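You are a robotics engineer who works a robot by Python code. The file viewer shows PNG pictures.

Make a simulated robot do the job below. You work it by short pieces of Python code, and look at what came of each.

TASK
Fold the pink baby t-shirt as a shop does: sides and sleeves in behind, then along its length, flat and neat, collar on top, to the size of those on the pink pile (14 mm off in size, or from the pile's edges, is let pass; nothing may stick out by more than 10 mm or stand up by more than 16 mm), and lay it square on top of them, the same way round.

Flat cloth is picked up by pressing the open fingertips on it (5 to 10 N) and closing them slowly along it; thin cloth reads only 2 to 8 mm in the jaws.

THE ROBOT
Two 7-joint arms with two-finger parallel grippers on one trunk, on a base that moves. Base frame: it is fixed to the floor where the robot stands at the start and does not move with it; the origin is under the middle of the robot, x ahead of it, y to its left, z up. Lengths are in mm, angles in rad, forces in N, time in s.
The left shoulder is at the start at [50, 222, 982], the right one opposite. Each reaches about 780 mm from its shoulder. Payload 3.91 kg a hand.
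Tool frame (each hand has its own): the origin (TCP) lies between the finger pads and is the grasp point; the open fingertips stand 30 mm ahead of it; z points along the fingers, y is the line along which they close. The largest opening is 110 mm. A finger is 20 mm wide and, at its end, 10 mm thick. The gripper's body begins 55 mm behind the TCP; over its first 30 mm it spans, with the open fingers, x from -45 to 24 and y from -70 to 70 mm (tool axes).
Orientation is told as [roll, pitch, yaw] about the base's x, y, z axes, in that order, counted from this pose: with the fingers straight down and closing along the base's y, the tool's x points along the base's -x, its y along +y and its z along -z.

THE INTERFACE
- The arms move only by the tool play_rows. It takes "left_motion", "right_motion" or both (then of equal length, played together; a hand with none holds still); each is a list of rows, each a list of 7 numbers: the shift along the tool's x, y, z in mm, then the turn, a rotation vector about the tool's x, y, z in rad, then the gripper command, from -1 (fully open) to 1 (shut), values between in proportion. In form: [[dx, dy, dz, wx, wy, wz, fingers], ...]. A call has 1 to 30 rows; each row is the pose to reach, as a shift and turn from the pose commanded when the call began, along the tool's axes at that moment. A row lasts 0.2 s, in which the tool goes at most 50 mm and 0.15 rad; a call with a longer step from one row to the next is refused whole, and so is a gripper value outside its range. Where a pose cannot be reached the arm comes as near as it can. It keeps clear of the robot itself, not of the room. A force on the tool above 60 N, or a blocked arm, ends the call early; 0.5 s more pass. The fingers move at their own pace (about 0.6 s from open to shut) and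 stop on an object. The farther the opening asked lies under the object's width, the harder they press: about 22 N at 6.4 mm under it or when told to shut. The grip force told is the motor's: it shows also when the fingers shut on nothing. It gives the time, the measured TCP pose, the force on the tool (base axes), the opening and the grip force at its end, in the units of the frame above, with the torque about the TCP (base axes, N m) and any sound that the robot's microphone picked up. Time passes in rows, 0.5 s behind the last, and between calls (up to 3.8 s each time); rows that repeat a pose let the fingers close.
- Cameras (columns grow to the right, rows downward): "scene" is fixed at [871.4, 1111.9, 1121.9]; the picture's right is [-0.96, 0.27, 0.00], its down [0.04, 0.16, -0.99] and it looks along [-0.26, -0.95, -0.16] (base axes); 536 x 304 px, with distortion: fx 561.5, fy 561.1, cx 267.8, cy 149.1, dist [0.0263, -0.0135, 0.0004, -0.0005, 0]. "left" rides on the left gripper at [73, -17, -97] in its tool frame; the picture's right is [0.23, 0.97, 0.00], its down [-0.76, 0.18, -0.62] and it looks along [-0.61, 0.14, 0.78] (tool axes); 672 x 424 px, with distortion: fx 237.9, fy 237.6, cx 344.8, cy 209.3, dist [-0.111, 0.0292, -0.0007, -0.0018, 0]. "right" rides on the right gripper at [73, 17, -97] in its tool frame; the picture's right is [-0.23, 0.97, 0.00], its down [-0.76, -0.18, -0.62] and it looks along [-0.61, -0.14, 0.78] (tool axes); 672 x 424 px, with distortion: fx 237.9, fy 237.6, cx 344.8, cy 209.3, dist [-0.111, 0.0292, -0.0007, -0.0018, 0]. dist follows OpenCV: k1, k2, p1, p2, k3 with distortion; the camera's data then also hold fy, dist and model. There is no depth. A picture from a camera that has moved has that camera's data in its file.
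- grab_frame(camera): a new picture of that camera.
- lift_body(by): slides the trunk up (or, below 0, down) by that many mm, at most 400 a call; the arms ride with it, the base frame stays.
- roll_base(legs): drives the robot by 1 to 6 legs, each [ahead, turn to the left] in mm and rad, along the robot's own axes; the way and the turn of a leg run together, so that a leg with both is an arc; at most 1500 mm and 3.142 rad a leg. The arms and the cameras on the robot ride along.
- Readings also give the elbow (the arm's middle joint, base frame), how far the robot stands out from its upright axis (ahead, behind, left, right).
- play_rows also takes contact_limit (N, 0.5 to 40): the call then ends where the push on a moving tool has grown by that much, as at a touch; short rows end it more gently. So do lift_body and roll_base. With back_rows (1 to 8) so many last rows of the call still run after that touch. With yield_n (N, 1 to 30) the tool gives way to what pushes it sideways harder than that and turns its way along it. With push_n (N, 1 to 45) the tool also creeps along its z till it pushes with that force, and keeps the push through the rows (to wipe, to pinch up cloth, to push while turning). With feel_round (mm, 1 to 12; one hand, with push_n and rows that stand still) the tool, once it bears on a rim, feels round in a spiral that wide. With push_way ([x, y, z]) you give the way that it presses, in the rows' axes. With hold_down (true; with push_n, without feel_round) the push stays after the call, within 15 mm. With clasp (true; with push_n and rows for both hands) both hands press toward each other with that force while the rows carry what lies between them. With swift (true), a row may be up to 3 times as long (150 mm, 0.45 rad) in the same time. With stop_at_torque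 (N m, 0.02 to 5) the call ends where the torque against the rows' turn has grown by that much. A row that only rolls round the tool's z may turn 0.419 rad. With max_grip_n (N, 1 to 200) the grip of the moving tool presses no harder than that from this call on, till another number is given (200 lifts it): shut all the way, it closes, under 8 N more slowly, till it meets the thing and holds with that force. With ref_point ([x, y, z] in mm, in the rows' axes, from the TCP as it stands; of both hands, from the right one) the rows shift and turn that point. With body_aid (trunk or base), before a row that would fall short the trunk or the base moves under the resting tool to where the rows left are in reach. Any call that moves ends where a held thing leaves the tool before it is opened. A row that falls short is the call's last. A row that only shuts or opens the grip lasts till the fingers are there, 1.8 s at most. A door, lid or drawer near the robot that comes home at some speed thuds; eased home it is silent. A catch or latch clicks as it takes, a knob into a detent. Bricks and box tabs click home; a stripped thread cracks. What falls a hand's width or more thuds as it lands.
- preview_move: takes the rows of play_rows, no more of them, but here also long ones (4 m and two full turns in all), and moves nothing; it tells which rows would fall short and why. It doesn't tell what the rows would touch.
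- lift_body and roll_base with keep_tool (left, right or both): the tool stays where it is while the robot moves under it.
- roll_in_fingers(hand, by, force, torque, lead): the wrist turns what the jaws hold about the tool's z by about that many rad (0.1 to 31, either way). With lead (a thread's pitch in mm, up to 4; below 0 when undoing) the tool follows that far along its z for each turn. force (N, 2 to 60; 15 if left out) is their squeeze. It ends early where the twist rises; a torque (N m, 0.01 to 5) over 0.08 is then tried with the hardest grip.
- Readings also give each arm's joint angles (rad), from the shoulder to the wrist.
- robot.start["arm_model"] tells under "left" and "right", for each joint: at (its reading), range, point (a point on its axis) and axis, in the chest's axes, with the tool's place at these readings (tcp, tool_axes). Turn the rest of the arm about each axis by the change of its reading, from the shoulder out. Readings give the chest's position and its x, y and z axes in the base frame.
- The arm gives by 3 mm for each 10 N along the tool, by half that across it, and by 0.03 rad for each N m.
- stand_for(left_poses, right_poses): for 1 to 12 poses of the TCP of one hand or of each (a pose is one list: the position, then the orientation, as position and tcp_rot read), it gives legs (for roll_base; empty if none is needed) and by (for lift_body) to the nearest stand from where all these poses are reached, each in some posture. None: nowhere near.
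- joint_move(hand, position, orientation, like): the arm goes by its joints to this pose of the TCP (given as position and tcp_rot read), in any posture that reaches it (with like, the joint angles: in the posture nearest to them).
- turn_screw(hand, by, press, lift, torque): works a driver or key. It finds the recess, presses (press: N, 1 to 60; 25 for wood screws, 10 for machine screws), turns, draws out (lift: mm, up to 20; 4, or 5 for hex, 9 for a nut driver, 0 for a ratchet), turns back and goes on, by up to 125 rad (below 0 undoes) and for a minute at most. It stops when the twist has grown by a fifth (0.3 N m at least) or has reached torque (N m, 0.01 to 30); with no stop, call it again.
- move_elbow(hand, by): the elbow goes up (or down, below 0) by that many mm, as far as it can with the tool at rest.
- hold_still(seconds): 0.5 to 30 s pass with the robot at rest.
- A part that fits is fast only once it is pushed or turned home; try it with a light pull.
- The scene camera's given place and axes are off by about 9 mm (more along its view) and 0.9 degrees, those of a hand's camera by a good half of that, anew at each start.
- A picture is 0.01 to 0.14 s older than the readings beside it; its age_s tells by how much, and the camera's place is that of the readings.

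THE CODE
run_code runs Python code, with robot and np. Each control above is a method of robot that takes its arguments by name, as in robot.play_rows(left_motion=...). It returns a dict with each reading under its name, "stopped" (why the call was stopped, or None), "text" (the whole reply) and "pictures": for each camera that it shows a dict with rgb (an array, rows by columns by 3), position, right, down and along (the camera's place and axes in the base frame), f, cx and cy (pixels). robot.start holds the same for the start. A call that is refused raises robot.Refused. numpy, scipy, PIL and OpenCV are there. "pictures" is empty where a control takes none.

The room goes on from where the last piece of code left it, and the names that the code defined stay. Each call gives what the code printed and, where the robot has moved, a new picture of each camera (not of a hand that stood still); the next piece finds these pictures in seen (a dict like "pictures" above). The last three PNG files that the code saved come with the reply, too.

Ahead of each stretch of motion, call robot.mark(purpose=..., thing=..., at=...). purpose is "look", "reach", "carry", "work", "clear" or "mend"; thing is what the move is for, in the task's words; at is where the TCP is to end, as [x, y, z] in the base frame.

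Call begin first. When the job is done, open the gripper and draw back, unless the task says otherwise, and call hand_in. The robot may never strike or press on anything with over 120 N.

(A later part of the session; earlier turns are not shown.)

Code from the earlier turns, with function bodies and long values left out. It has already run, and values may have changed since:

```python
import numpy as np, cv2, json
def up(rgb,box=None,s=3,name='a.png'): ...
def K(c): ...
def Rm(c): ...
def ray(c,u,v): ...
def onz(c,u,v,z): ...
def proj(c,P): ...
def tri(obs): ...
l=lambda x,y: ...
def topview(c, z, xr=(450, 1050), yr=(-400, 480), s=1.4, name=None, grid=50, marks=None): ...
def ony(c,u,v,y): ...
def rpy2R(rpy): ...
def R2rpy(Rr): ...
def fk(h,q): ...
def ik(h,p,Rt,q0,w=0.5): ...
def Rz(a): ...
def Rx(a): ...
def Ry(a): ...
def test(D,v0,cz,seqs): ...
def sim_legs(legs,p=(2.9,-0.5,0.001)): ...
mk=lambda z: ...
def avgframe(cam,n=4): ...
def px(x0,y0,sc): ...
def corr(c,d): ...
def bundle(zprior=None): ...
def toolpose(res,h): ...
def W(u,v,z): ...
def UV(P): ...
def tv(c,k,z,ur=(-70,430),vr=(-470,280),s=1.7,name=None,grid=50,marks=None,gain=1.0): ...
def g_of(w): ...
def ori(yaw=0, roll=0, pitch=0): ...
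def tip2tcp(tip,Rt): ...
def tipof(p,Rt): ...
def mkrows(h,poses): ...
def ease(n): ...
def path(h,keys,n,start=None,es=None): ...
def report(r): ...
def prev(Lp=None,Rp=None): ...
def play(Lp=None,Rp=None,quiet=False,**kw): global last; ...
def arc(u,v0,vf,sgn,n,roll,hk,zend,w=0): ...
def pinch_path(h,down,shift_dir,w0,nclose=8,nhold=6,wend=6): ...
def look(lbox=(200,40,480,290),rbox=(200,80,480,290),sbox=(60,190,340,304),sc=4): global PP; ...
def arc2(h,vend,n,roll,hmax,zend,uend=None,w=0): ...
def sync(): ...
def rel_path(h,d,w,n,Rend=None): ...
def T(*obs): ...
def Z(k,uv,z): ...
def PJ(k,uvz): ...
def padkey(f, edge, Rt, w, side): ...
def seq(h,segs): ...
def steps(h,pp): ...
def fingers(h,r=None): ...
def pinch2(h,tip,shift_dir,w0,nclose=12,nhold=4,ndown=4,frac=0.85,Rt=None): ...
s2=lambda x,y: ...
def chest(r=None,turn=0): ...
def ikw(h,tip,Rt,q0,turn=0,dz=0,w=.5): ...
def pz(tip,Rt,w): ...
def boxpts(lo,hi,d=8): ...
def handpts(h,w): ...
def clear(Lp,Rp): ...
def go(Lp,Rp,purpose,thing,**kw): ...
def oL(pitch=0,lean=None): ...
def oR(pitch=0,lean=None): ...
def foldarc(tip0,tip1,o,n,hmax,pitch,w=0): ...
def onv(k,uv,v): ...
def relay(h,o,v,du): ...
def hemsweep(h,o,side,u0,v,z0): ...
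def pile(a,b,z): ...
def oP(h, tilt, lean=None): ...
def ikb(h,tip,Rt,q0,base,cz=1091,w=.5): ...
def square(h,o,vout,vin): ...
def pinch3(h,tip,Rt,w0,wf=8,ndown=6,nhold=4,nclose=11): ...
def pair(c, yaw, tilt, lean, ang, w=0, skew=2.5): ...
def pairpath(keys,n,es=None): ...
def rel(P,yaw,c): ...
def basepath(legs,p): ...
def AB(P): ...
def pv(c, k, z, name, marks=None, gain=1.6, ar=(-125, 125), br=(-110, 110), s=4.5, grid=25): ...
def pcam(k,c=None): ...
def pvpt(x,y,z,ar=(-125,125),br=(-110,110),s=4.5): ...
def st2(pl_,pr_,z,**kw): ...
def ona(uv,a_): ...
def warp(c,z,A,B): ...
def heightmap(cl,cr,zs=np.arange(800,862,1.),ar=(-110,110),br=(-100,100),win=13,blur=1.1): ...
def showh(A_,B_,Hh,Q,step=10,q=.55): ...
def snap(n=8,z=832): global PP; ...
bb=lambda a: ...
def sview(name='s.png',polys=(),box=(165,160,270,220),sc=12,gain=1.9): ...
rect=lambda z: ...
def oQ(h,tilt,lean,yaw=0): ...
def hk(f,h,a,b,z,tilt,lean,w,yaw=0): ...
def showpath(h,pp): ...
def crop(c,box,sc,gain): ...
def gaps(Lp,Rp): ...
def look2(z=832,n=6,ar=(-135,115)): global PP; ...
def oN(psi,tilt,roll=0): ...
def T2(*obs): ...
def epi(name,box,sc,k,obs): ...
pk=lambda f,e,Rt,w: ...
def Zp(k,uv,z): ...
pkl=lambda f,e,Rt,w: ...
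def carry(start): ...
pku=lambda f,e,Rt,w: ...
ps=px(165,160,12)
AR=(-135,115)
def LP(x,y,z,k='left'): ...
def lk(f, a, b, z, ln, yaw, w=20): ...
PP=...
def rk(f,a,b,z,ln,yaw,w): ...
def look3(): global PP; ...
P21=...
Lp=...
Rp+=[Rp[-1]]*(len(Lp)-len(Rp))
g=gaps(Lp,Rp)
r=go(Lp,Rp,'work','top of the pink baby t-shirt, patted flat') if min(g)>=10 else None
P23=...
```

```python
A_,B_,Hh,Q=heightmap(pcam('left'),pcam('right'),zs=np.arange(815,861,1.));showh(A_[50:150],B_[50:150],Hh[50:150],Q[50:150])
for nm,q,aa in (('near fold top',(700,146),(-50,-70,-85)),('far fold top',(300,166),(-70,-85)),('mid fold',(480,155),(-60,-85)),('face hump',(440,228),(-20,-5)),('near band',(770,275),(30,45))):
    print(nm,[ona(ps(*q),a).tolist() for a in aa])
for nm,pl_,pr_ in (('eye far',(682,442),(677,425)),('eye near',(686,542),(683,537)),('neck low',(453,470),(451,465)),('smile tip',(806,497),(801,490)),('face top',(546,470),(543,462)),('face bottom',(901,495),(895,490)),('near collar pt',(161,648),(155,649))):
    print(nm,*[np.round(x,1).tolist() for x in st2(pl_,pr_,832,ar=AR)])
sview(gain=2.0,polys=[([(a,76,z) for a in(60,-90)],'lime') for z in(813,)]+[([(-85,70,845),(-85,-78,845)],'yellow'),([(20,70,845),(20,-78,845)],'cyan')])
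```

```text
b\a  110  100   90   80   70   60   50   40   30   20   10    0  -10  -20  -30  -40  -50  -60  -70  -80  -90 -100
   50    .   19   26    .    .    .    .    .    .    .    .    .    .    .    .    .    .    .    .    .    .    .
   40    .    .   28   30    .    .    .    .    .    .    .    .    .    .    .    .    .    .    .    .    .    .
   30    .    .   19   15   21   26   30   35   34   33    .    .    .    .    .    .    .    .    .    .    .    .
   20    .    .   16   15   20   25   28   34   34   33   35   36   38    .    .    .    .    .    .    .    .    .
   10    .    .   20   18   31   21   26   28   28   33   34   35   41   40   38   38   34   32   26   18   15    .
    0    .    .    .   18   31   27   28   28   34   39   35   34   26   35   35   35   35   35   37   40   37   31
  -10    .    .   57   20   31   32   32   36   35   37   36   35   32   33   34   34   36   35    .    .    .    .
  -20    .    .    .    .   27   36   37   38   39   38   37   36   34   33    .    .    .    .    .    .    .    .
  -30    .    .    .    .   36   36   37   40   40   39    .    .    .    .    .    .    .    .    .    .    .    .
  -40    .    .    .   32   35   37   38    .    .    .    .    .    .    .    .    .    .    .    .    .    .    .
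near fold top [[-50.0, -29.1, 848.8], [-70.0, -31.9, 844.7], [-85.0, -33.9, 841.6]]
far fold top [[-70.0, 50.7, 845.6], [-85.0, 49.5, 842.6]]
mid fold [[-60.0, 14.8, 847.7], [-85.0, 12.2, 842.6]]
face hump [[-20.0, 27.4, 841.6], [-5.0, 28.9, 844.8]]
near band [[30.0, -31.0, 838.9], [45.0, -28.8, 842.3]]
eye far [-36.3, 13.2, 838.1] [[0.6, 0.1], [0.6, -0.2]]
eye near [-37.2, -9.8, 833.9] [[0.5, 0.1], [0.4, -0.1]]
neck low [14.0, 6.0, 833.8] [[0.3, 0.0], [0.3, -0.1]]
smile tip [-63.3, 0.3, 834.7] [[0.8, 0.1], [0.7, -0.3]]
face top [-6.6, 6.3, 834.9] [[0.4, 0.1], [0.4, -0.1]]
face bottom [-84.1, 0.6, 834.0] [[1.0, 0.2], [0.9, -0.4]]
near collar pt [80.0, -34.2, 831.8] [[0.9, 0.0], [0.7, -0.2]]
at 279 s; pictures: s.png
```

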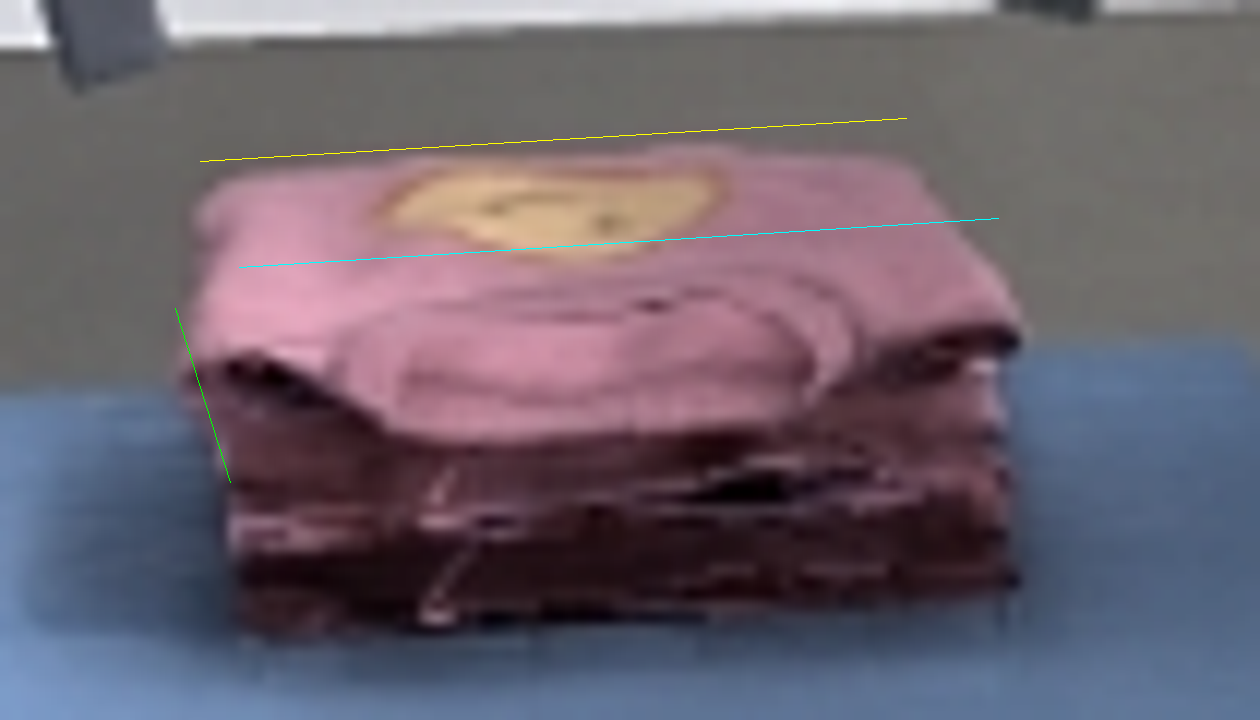

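```python
Rp=seq('right',[([hk(1,'right',-23,-38,868,0,.2,102)],7)])
Lp=seq('left',[([hk(1,'left',-44,104,896,0,.34,56)],7)])
g=gaps(Lp,Rp);print(g)
r=go(Lp,Rp,'reach','top of the pink baby t-shirt') if min(g)>=10 else None
if r:
    PP={k:avgframe(k,10) for k in ['scene','left','right']};P24=PP
    print([pcam(k)['position'][[1,0,2]].round() for k in('left','right')])
    zz=np.arange(820,856,1.)
    for nm,c1,c2,bl in (('L23-R24',pcam('left',P23['left']),pcam('right'),1.1),('R23-R24',pcam('right',P23['right']),pcam('right'),.4)):
        print(nm);A_,B_,Hh,Q=heightmap(c1,c2,zs=zz,blur=bl,win=17);showh(A_[20:190,30:],B_[20:190,30:],Hh[20:190,30:],Q[20:190,30:],q=.6)
    pv(PP['right'],'right',838,'r.png',ar=AR,gain=1.9)
```

```text
[67, 61, 54, 48, 42, 38, 37]
hands gap 37 (row 7), max u 337, min z 866
t 280.3 stopped None
left tip [ 213.9 -351.   895.4] rpy [0.003 0.34  0.078] F [-1.8, 0.1, -2.1] M [-0.2, -0.14, -0.08] w 54.6 grip 0.0 q [ 1.85  0.69 -2.    1.35 -0.96  1.41 -1.66] elbow [ 239.  -66. 1151.]
right tip [  71.1 -340.7  867.3] rpy [ 0.     0.195 -3.069] F [-0.4, 0.7, 0.4] M [-0.12, -0.11, -0.13] w 102.1 grip 0.0 q [ 1.56  0.09 -1.59  1.68 -1.7   1.39  0.64] elbow [-204. -514. 1089.]
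chest [332.8, 87.1, 1091.3] ["left joints allow a turn about the tool's z of: [1.396, -4.887]", "right joints allow a turn about the tool's z of: [2.618, -3.665]"]
[array([ -62.,   78., 1029.]), array([ -43.,    8., 1005.])]
L23-R24
  b\a   80   70   60   50   40   30   20   10    0  -10  -20  -30  -40  -50  -60  -70  -80  -90 -100
   80    .    .   35   33    .    .    .    .    .    .    .    .    .    .    .    .    .    .    .
   70    .   37   37   35   35   36    .    .    .    .    .    .    .    .    .    .    .    .    .
   60   30   34   34   35   36   37    .    .    .    .    .    .    .    .    .    .    .    .    .
   50   29   33   34   34   33   34   36   35   36   37   37   36   34   34   34   35    .    .    .
   40   30   33   35   34   33   32   34   35   36   36   37   36   34   33   33   34   35   35   34
   30   27   32   20   34   33   31   31   35   36   39   39   37   35   33   33   33   34   36   35
   20   22   20   20   22   32   31   30   33   35   41   41   37   36   32   32   33   32   37   35
   10   22   33   44   24   31   32   31   32   34   42   41   37   37   32   30   28   29   25   35
    0   22   33   44   33   31   32   44   43   32   30   30   34   34   33   32   32   28   25   27
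  -10   22   32   33   34   34   34   36   42   20   22   27   32   32   35   33    .   20    .    .
  -20   31   34   36   36   37   39   39   35   20   28   27   26    .    .    .    .    .    .    .
  -30   32   34   35   36   38   40    .    .    .    .    .    .    .    .    .    .    .    .    .
  -40   31   32    .    .    .    .    .    .    .    .    .    .    .    .    .    .    .    .    .
  -50    .    .    .    .    .    .    .    .    .    .    .    .    .    .    .    .    .    .    .
  -60    .    .    .    .    .    .    .    .    .    .    .    .    .    .    .    .    .    .    .
  -70    .    .    .    .    .    .    .    .    .    .    .    .    .    .    .    .    .    .    .
  -80    .    .    .    .    .    .    .    .    .    .    .    .    .    .    .    .    .    .    .
R23-R24
  b\a   80   70   60   50   40   30   20   10    0  -10  -20  -30  -40  -50  -60  -70  -80  -90 -100
   80    .    .    .    .    .    .    .    .    .    .    .    .    .    .    .    .    .    .    .
   70    .    .    .    .    .    .    .    .    .    .    .    .    .    .    .    .    .    .    .
   60    .    .    .    .    .    .    .    .    .    .    .    .    .    .    .    .    .    .    .
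   50    .    .    .    .    .    .    .    .    .    .    .    .    .    .    .    .    .    .    .
   40   32   35   37    .    .    .    .    .    .    .    .    .    .    .    .    .    .    .    .
   30   21   23   32   37   36   35   35    .    .    .    .    .    .    .    .    .    .    .    .
   20   20   22   31   32   35   35   35   36   37   37   33    .    .    .    .    .    .    .    .
   10   20   22   31   31   34   35   35   36   36   37   38   39   39   37   34   25   20    .    .
    0   20   22   23   27   34   35   35   36   35   35   36   36   36   36   36   36   38   37   30
  -10   20   23   31   29   37   36   36   36   36   36   37   35   35   35   36   36   37   38   36
  -20    .   36   36   37   39   39   38   37   37   37   38   37   36   36   37   37   37   38   32
  -30   37   37   37   38   40   40   39   39   39   39   39   40   41   41   40   39   37    .   29
  -40   36    .    .    .    .   41   41   40   40   41   42   41   41   41   41   40    .    .    .
  -50    .    .    .    .    .   41   41   41   41   41   42   41   39   39   41    .    .    .    .
  -60    .    .    .    .    .   41   41   41   41   41   41   40   39   39   40    .    .    .    .
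  -70    .    .    .    .   34   34   32   32   33   33   33   34   35   34   35   36    .    .    .
  -80    .    .    .   34   34   33   32   32   33   33   33   34   34   34   35   35   34    .    .
at 280 s; pictures: scene, right, left, r.png
```

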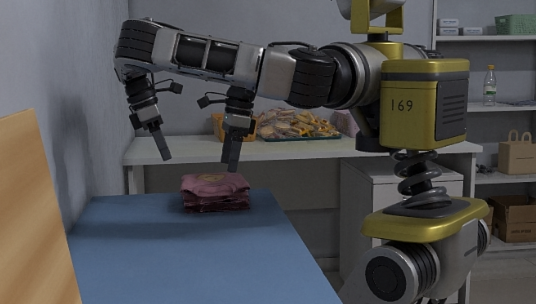

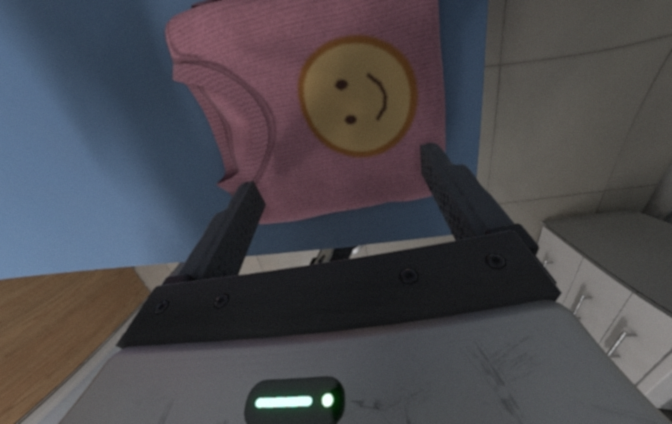

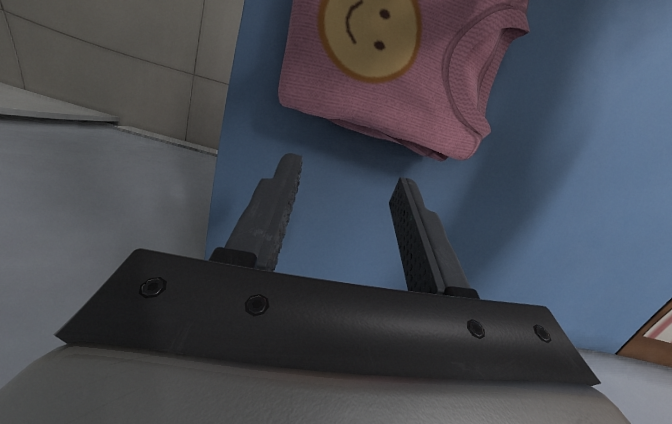

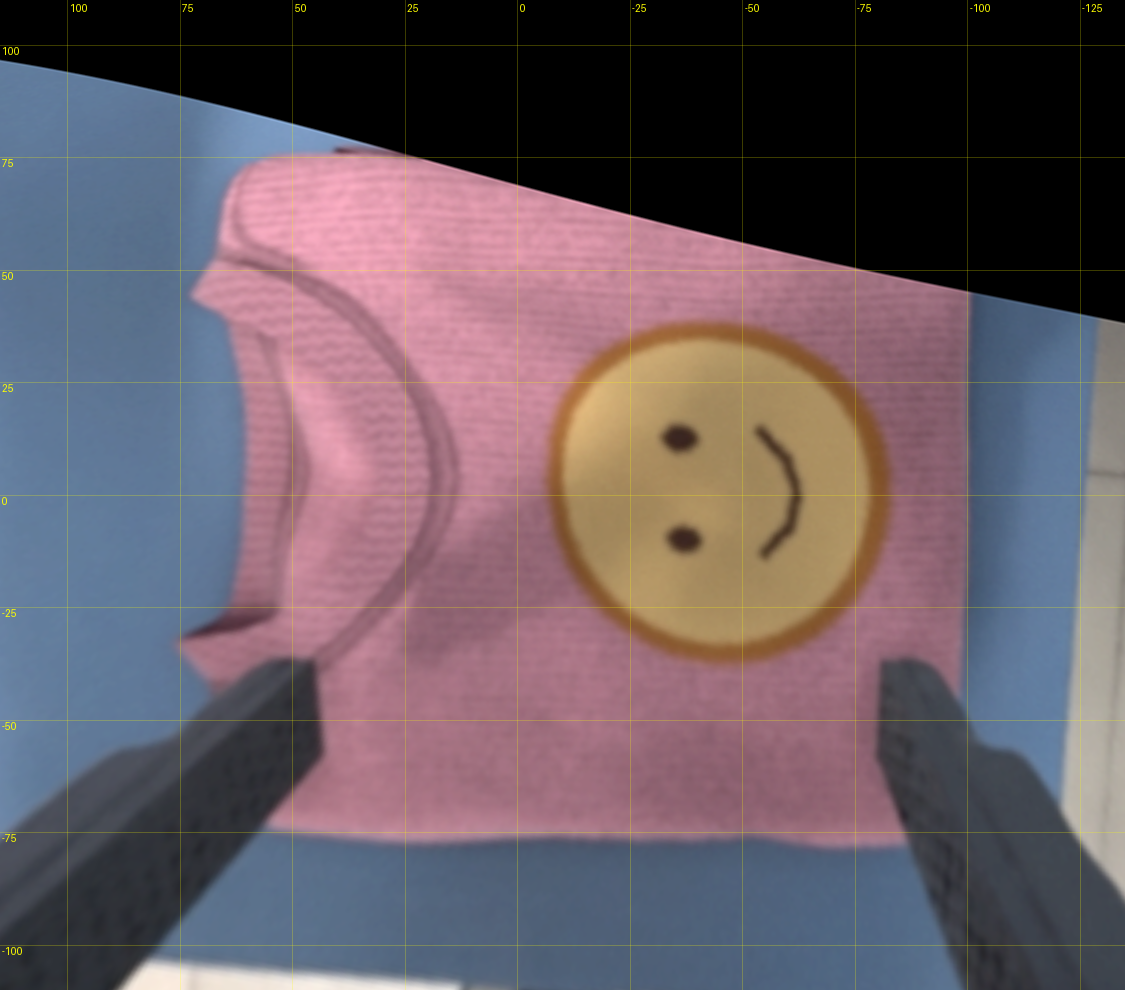

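```python
Rp=seq('right',[([hk(.5,'right',-4,-44,853,0,.13,42),hk(1,'right',0,-42,825,0,.1,40)],8),([hk(1,'right',0,-42,824.5,0,.1,40)],2),
   ([hk(.4,'right',0,-44,858,0,.16,40),hk(1,'right',-10,-100,890,0,.28,50)],8)])
Lp=seq('left',[([hk(1,'left',-45,100,892,0,.32,56)],12),([hk(.35,'left',-46,66,878,0,.26,56),hk(.7,'left',-47,26,854,0,.14,56),hk(1,'left',-47,24,825.5,0,.1,56)],10),([hk(1,'left',-47,24,825,0,.1,56)],1),
   ([hk(.4,'left',-47,26,858,0,.14,56),hk(1,'left',-25,84,890,0,.28,60)],7)])
Rp+=[Rp[-1]]*(len(Lp)-len(Rp))
g=gaps(Lp,Rp);print(g)
r=go(Lp,Rp,'work','top of the pink baby t-shirt, patted flat') if min(g)>=10 else None
if r: look2(832,10);P25=PP
```

```text
[37, 38, 39, 43, 48, 54, 59, 60, 60, 59, 56, 47, 35, 23, 21, 24, 22, 18, 26, 34, 41, 41, 41, 39, 29, 17, 18, 38, 61, 71]
hands gap 18 (row 26), max u 337, min z 824
t 286.9 stopped None
left tip [ 193.2 -333.5  889.7] rpy [-0.004  0.278  0.078] F [-2.4, 2.7, 0.4] M [-0.59, -0.53, 0.14] w 60.6 grip 0.0 q [ 1.9   0.75 -2.02  1.55 -1.04  1.34 -1.53] elbow [ 242.  -45. 1157.]
right tip [   7.8 -333.   890.1] rpy [ 0.002  0.279 -3.069] F [-0.3, 0.5, -1.3] M [-0.05, -0.11, -0.22] w 49.0 grip 0.0 q [ 1.61  0.28 -1.57  2.04 -1.74  1.37  0.82] elbow [-253. -545. 1104.]
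chest [332.8, 87.0, 1091.7] ["left joints allow a turn about the tool's z of: [1.571, -4.712]", "right joints allow a turn about the tool's z of: [2.443, -3.84]"]
[array([ -42.,   50., 1021.]), array([ -31.,  -66., 1031.])]
at 287 s; pictures: scene, right, left, s.png, l.png, r.png
```

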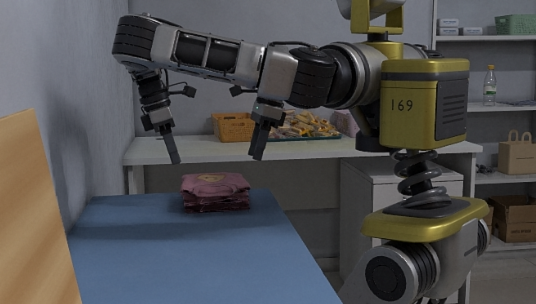

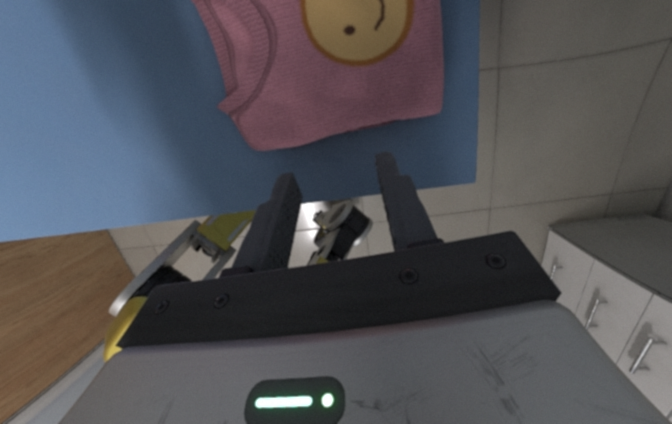

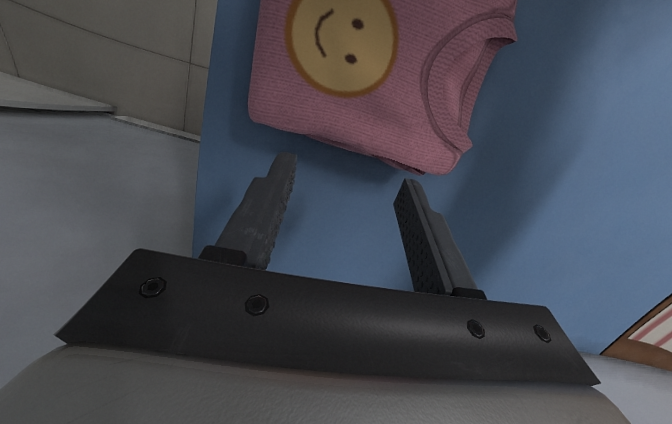

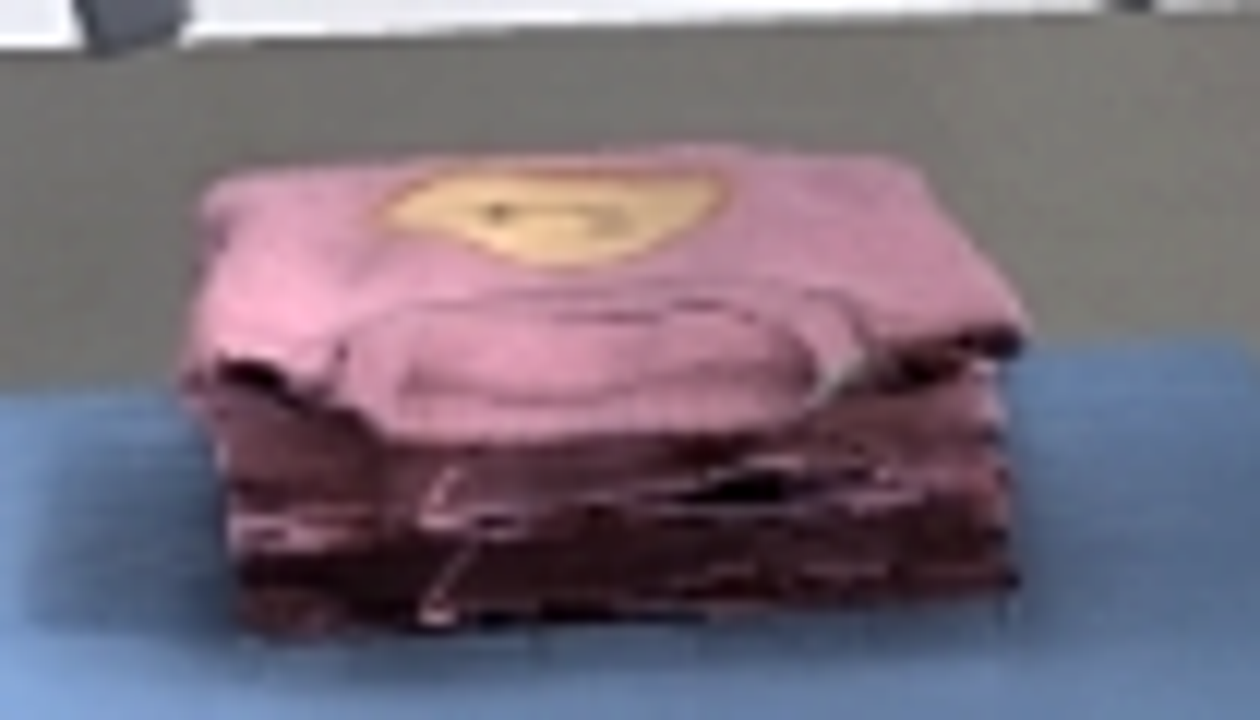

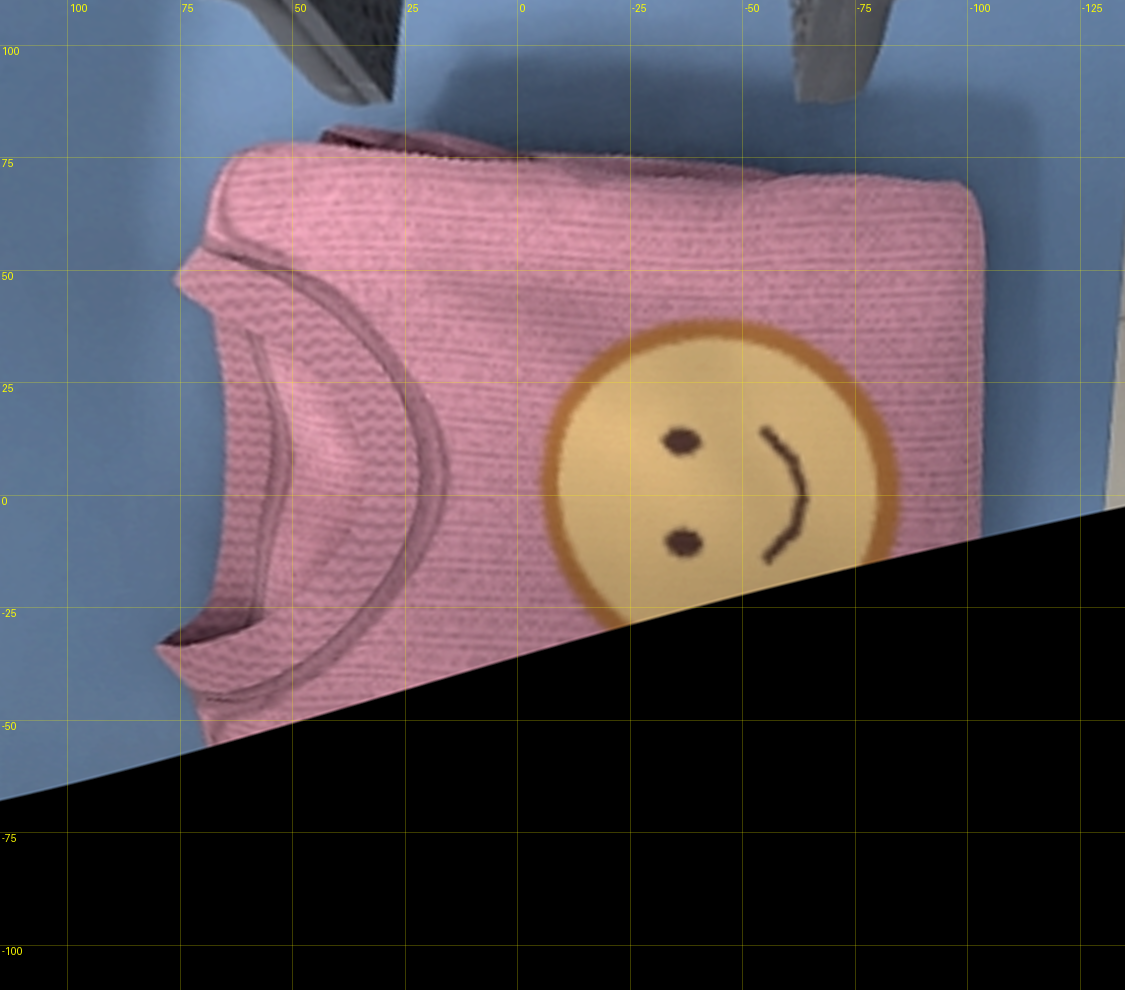

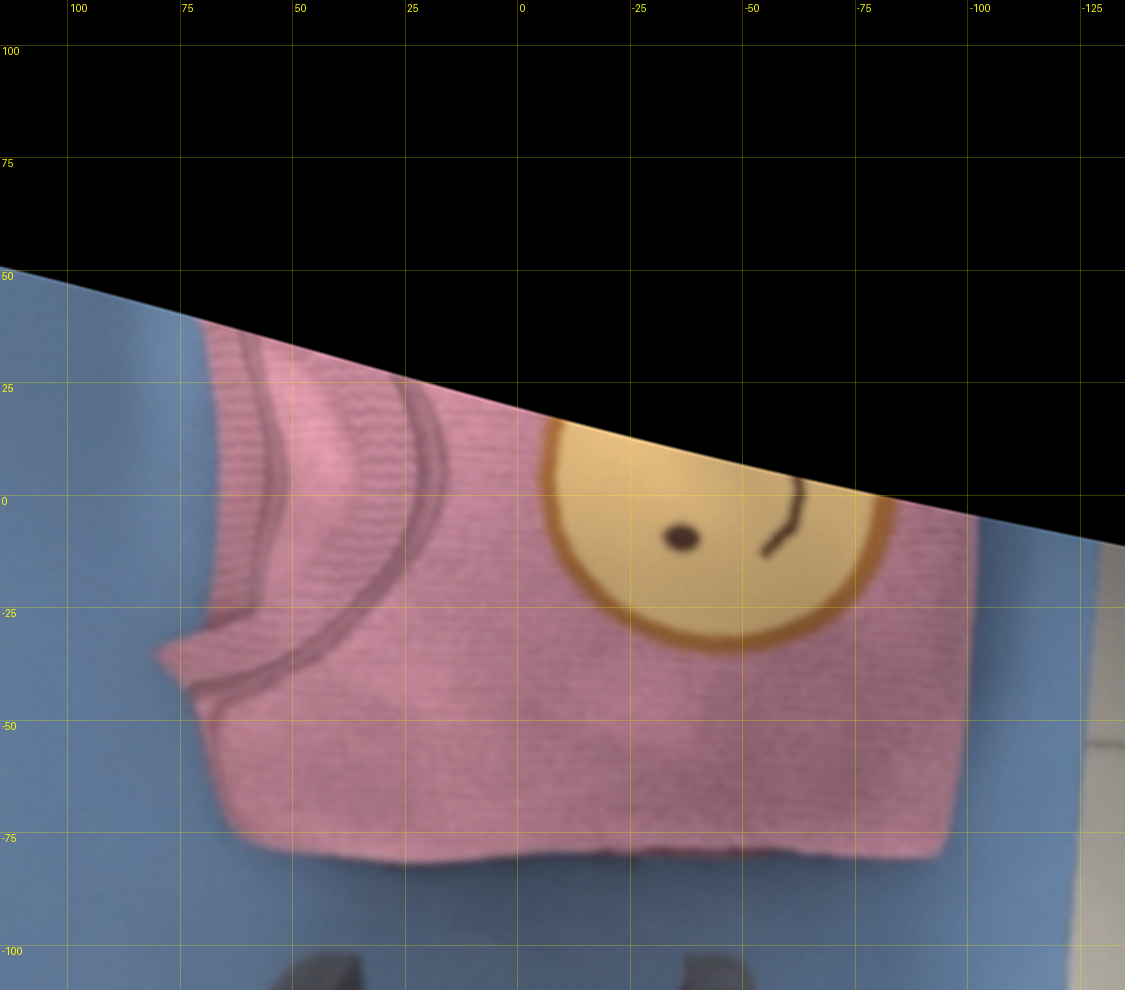

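```python
Lp=seq('left',[([hk(.5,'left',-8,92,940,0,.24,90),hk(1,'left',30,105,985,0,.15,110)],10)])
Rp=seq('right',[([hk(.5,'right',-14,-104,940,0,.24,90),hk(1,'right',-25,-112,985,0,.15,110)],10)])
g=gaps(Lp,Rp);print(g)
r=go(Lp,Rp,'clear','pink baby t-shirt on the pink pile') if min(g)>=10 else None
if r:
    look2(833,12);P26=PP
    zz=np.arange(820,856,1.)
    for nm,c1,c2,bl in (('L25-R26',pcam('left',P25['left']),pcam('right'),1.1),('L26-R25',pcam('left'),pcam('right',P25['right']),.7),('L26-R26',pcam('left'),pcam('right'),1.1)):
        print(nm);A_,B_,Hh,Q=heightmap(c1,c2,zs=zz,blur=bl,win=19);showh(A_[20:190,30:],B_[20:190,30:],Hh[20:190,30:],Q[20:190,30:],q=.55)
```

```text
[71, 70, 70, 70, 71, 67, 65, 64, 64, 65]
hands gap 65 (row 8), max u 301, min z 890
t 289.4 stopped None
left tip [ 209.8 -277.2  985.3] rpy [0.004 0.15  0.072] F [-3.2, 0.1, -1.3] M [-0.16, -0.6, -0.03] w 108.6 grip 0.0 q [ 2.18  0.9  -2.03  1.7  -1.06  1.55 -1.47] elbow [ 233.   13. 1199.]
right tip [  -2.7 -348.8  985.3] rpy [ 0.002  0.154 -3.067] F [1.2, 1.1, 0.1] M [-0.13, 0.26, -0.15] w 109.0 grip 0.1 q [ 1.78  0.26 -1.4   1.89 -1.41  1.6   0.7 ] elbow [-252. -537. 1157.]
chest [332.7, 86.9, 1092.5] ["left joints allow a turn about the tool's z of: [1.571, -4.538]", "right joints allow a turn about the tool's z of: [3.491, -3.665]"]
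[array([  12.,   54., 1111.]), array([ -46.,  -60., 1121.])]
L25-R26
  b\a   80   70   60   50   40   30   20   10    0  -10  -20  -30  -40  -50  -60  -70  -80  -90 -100
   80    .    .    .    .    .    .    .    .    .    .    .    .    .    .    .    .    .    .    .
   70    .    .    .    .    .    .    .    .    .    .    .    .    .    .    .    .    .    .    .
   60    .    .    .    .    .    .    .    .    .    .    .    .    .    .    .    .    .    .    .
   50    .    .    .    .    .    .    .    .    .    .    .    .    .    .    .    .    .    .    .
   40    .    .    .    .    .    .    .    .    .    .    .    .    .    .    .    .    .    .    .
   30   20   20   24   26   32   31    .    .    .    .    .    .    .    .    .    .    .    .    .
   20   20   20   22   26   32   32   32   33   34    .    .    .    .    .    .    .    .    .    .
   10   20   20   20   24   31   31   31   32   33   36   36   36   35    .    .    .    .    .    .
    0   20   20   20   24   25   25   32   33   25   27   33   34   34   35   36   36   38   33    .
  -10   20   20   21   29   41   40   39   34   28   31   32   33   33   35   35   37   37   33    .
  -20    .    .   35   36   41   38   37   36   29   33   34   33   32   33    .    .    .    .    .
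  -30    .   35   36   37   38   38   37   37    .   33    .    .    .    .    .    .    .    .    .
  -40    .   35   36   38   37   37    .    .    .    .    .    .    .    .    .    .    .    .    .
  -50   32   35   36    .    .    .    .    .    .    .    .    .    .    .    .    .    .    .    .
  -60    .    .    .    .    .    .    .    .    .    .    .    .    .    .    .    .    .    .    .
  -70    .    .    .    .    .    .    .    .    .    .    .    .    .    .    .    .    .    .    .
  -80    .    .    .    .    .    .    .    .    .    .    .    .    .    .    .    .    .    .    .
L26-R25
  b\a   80   70   60   50   40   30   20   10    0  -10  -20  -30  -40  -50  -60  -70  -80  -90 -100
   80    .    .    .    .    .    .    .    .    .    .    .    .    .    .    .    .    .    .    .
   70    .    .    .    .    .    .    .    .    .    .    .    .    .    .    .    .    .    .    .
   60    .    .    .    .    .    .    .    .    .    .    .    .    .    .    .    .    .    .    .
   50    .    .    .    .    .    .    .    .    .    .    .    .    .    .    .    .    .    .    .
   40   24    .    .    .    .    .    .    .    .    .    .    .    .    .    .    .    .    .    .
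   30   23   27   32   33   21   20    .    .    .    .    .    .    .    .    .    .    .    .    .
   20   23   25   26   29   33   39   33    .    .    .    .    .    .    .    .    .    .    .    .
   10   23   25   26   27   32   38   38   38   37   38   36    .    .    .    .    .    .    .    .
    0   23   25   26   27   32   38   37   37   38   39   42    .    .    .    .    .    .    .    .
  -10   22   25   27   29   34   35   36   36   33    .    .    .    .    .    .    .    .    .    .
  -20    .    .   33   33    .    .    .    .    .    .    .    .    .    .    .    .    .    .    .
  -30   34    .    .    .    .    .    .    .    .    .    .    .    .    .    .    .    .    .    .
  -40    .    .    .    .    .    .    .    .    .    .    .    .    .    .    .    .    .    .    .
  -50    .    .    .    .    .    .    .    .    .    .    .    .    .    .    .    .    .    .    .
  -60    .    .    .    .    .    .    .    .    .    .    .    .    .    .    .    .    .    .    .
  -70    .    .    .    .    .    .    .    .    .    .    .    .    .    .    .    .    .    .    .
  -80    .    .    .    .    .    .    .    .    .    .    .    .    .    .    .    .    .    .    .
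L26-R26
  b\a   80   70   60   50   40   30   20   10    0  -10  -20  -30  -40  -50  -60  -70  -80  -90 -100
   80    .    .    .    .    .    .    .    .    .    .    .    .    .    .    .    .    .    .    .
   70    .    .    .    .    .    .    .    .    .    .    .    .    .    .    .    .    .    .    .
   60    .    .    .    .    .    .    .    .    .    .    .    .    .    .    .    .    .    .    .
   50    .    .    .    .    .    .    .    .    .    .    .    .    .    .    .    .    .    .    .
   40   29   29    .    .    .    .    .    .    .    .    .    .    .    .    .    .    .    .    .
   30   29   30   33   33   24   20    .    .    .    .    .    .    .    .    .    .    .    .    .
   20   29   30   32   33   31   55   47   34   37    .    .    .    .    .    .    .    .    .    .
   10   27   28   29   30   31   39   40   43   39   39   39   36   36    .    .    .    .    .    .
    0   26   27   28   29   33   38   38   38   40   41   41   36   35    .    .    .    .    .    .
  -10   25   27   29   31   35   37   37   36   35    .    .    .    .    .    .    .    .    .    .
  -20   32   32   32   33   34    .    .    .    .    .    .    .    .    .    .    .    .    .    .
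  -30   33    .    .    .    .    .    .    .    .    .    .    .    .    .    .    .    .    .    .
  -40    .    .    .    .    .    .    .    .    .    .    .    .    .    .    .    .    .    .    .
  -50    .    .    .    .    .    .    .    .    .    .    .    .    .    .    .    .    .    .    .
  -60    .    .    .    .    .    .    .    .    .    .    .    .    .    .    .    .    .    .    .
  -70    .    .    .    .    .    .    .    .    .    .    .    .    .    .    .    .    .    .    .
  -80    .    .    .    .    .    .    .    .    .    .    .    .    .    .    .    .    .    .    .
at 289 s; pictures: scene, right, left, s.png, l.png, r.png
```

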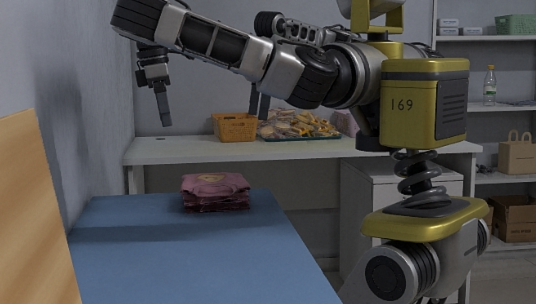

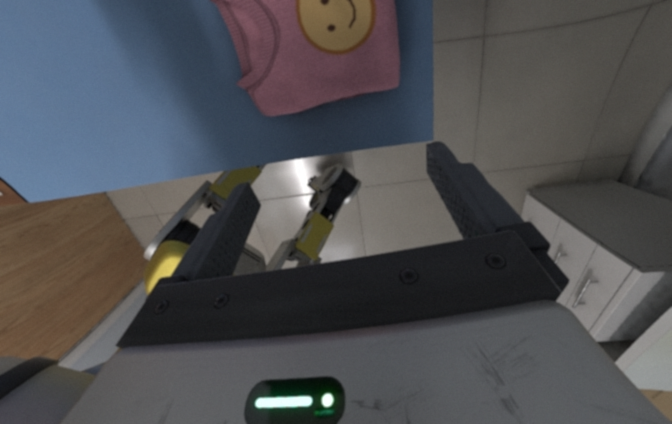

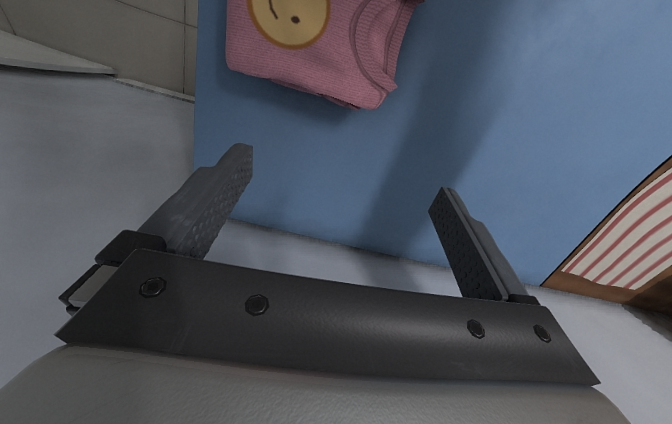

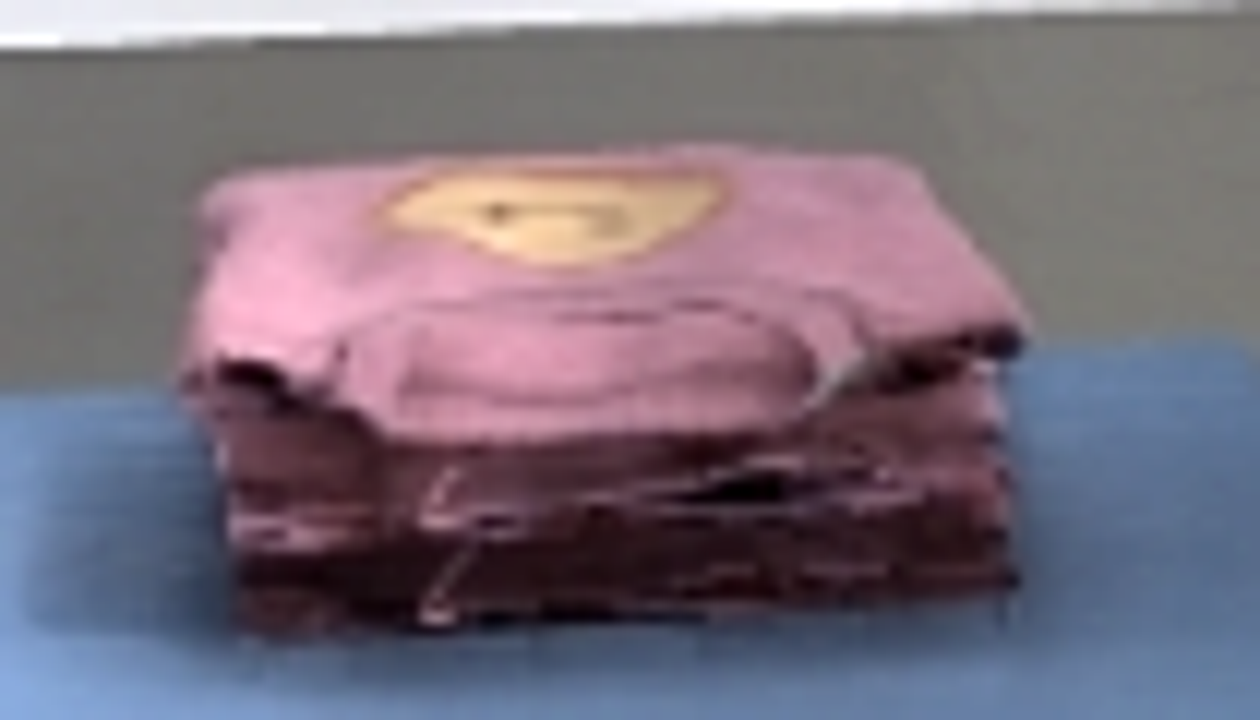

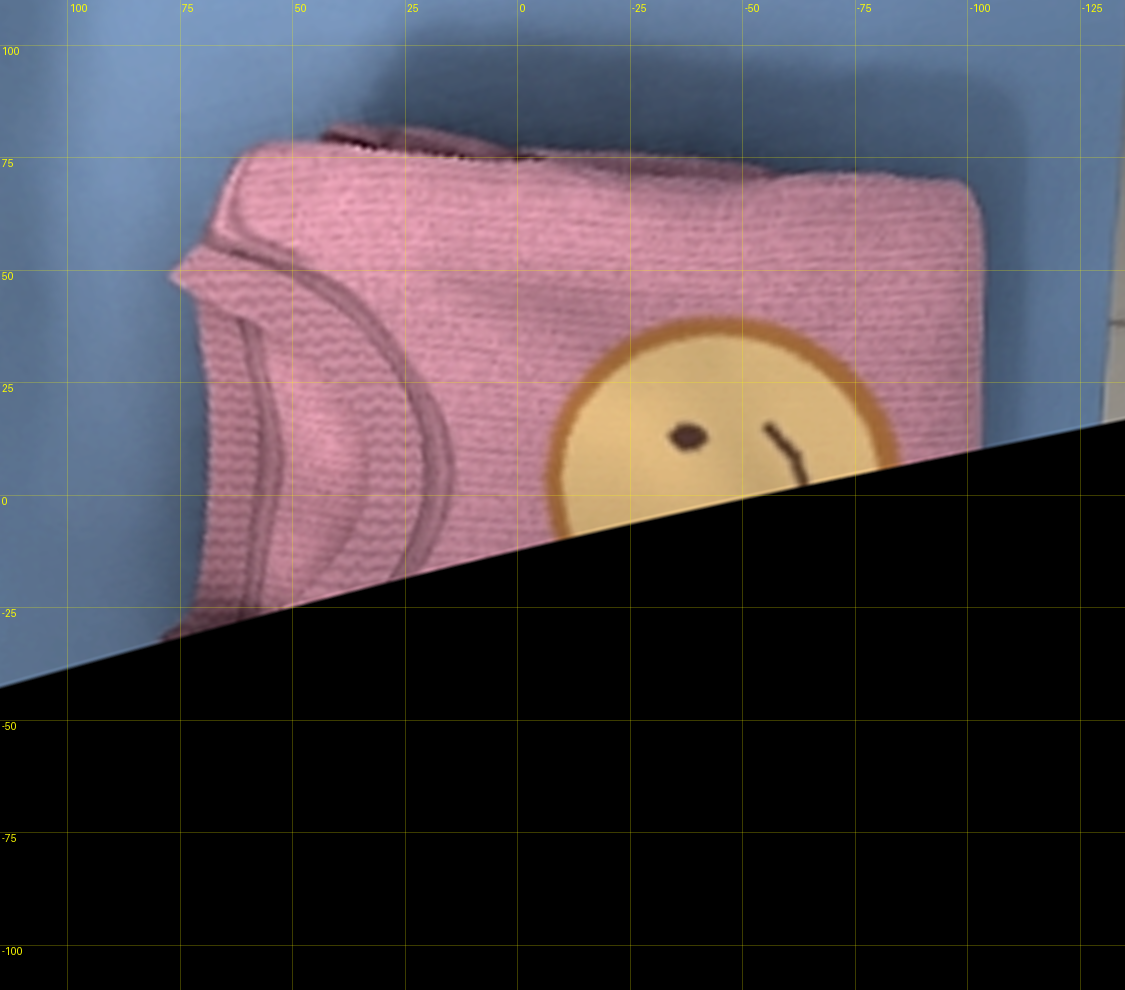

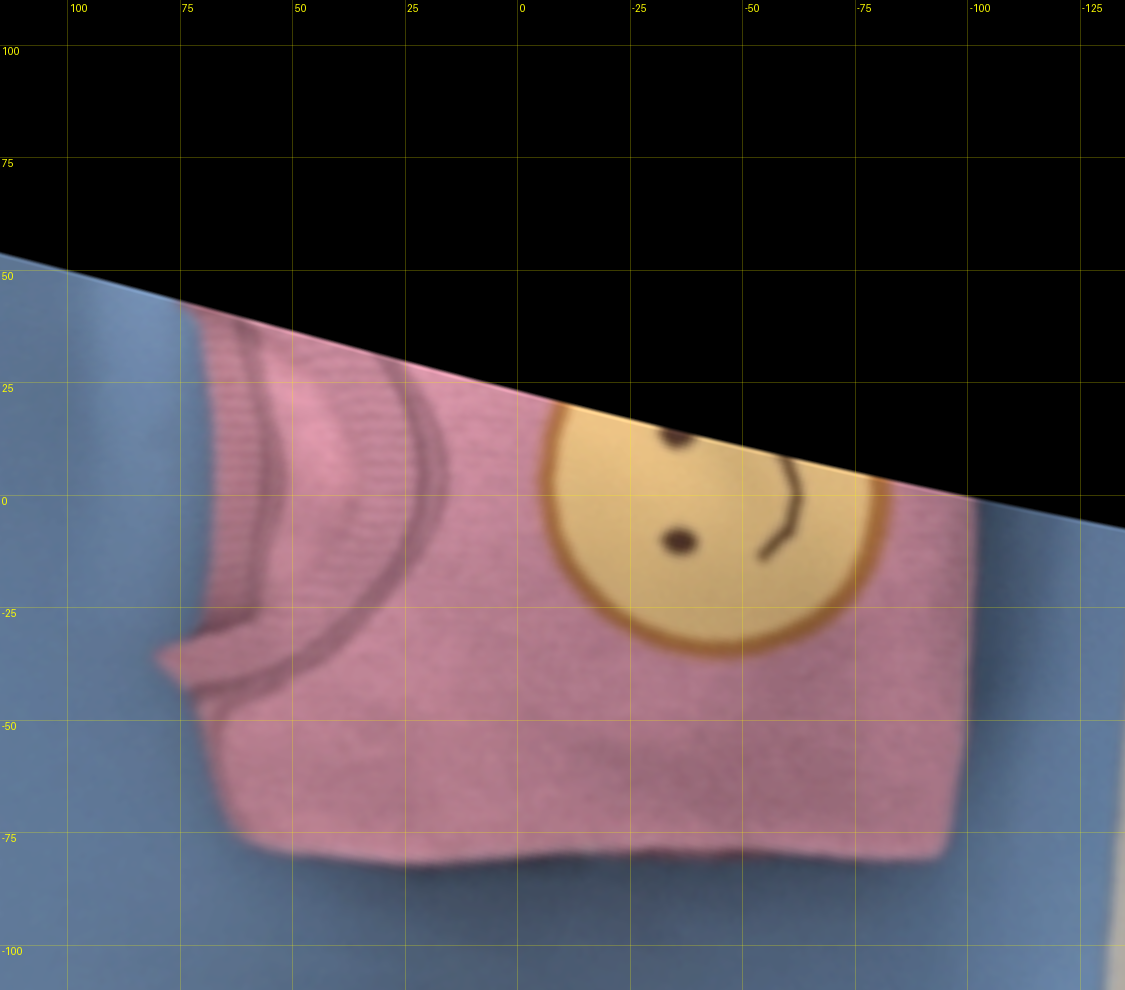

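Request:
hand_in()

```text
Handed in.
```

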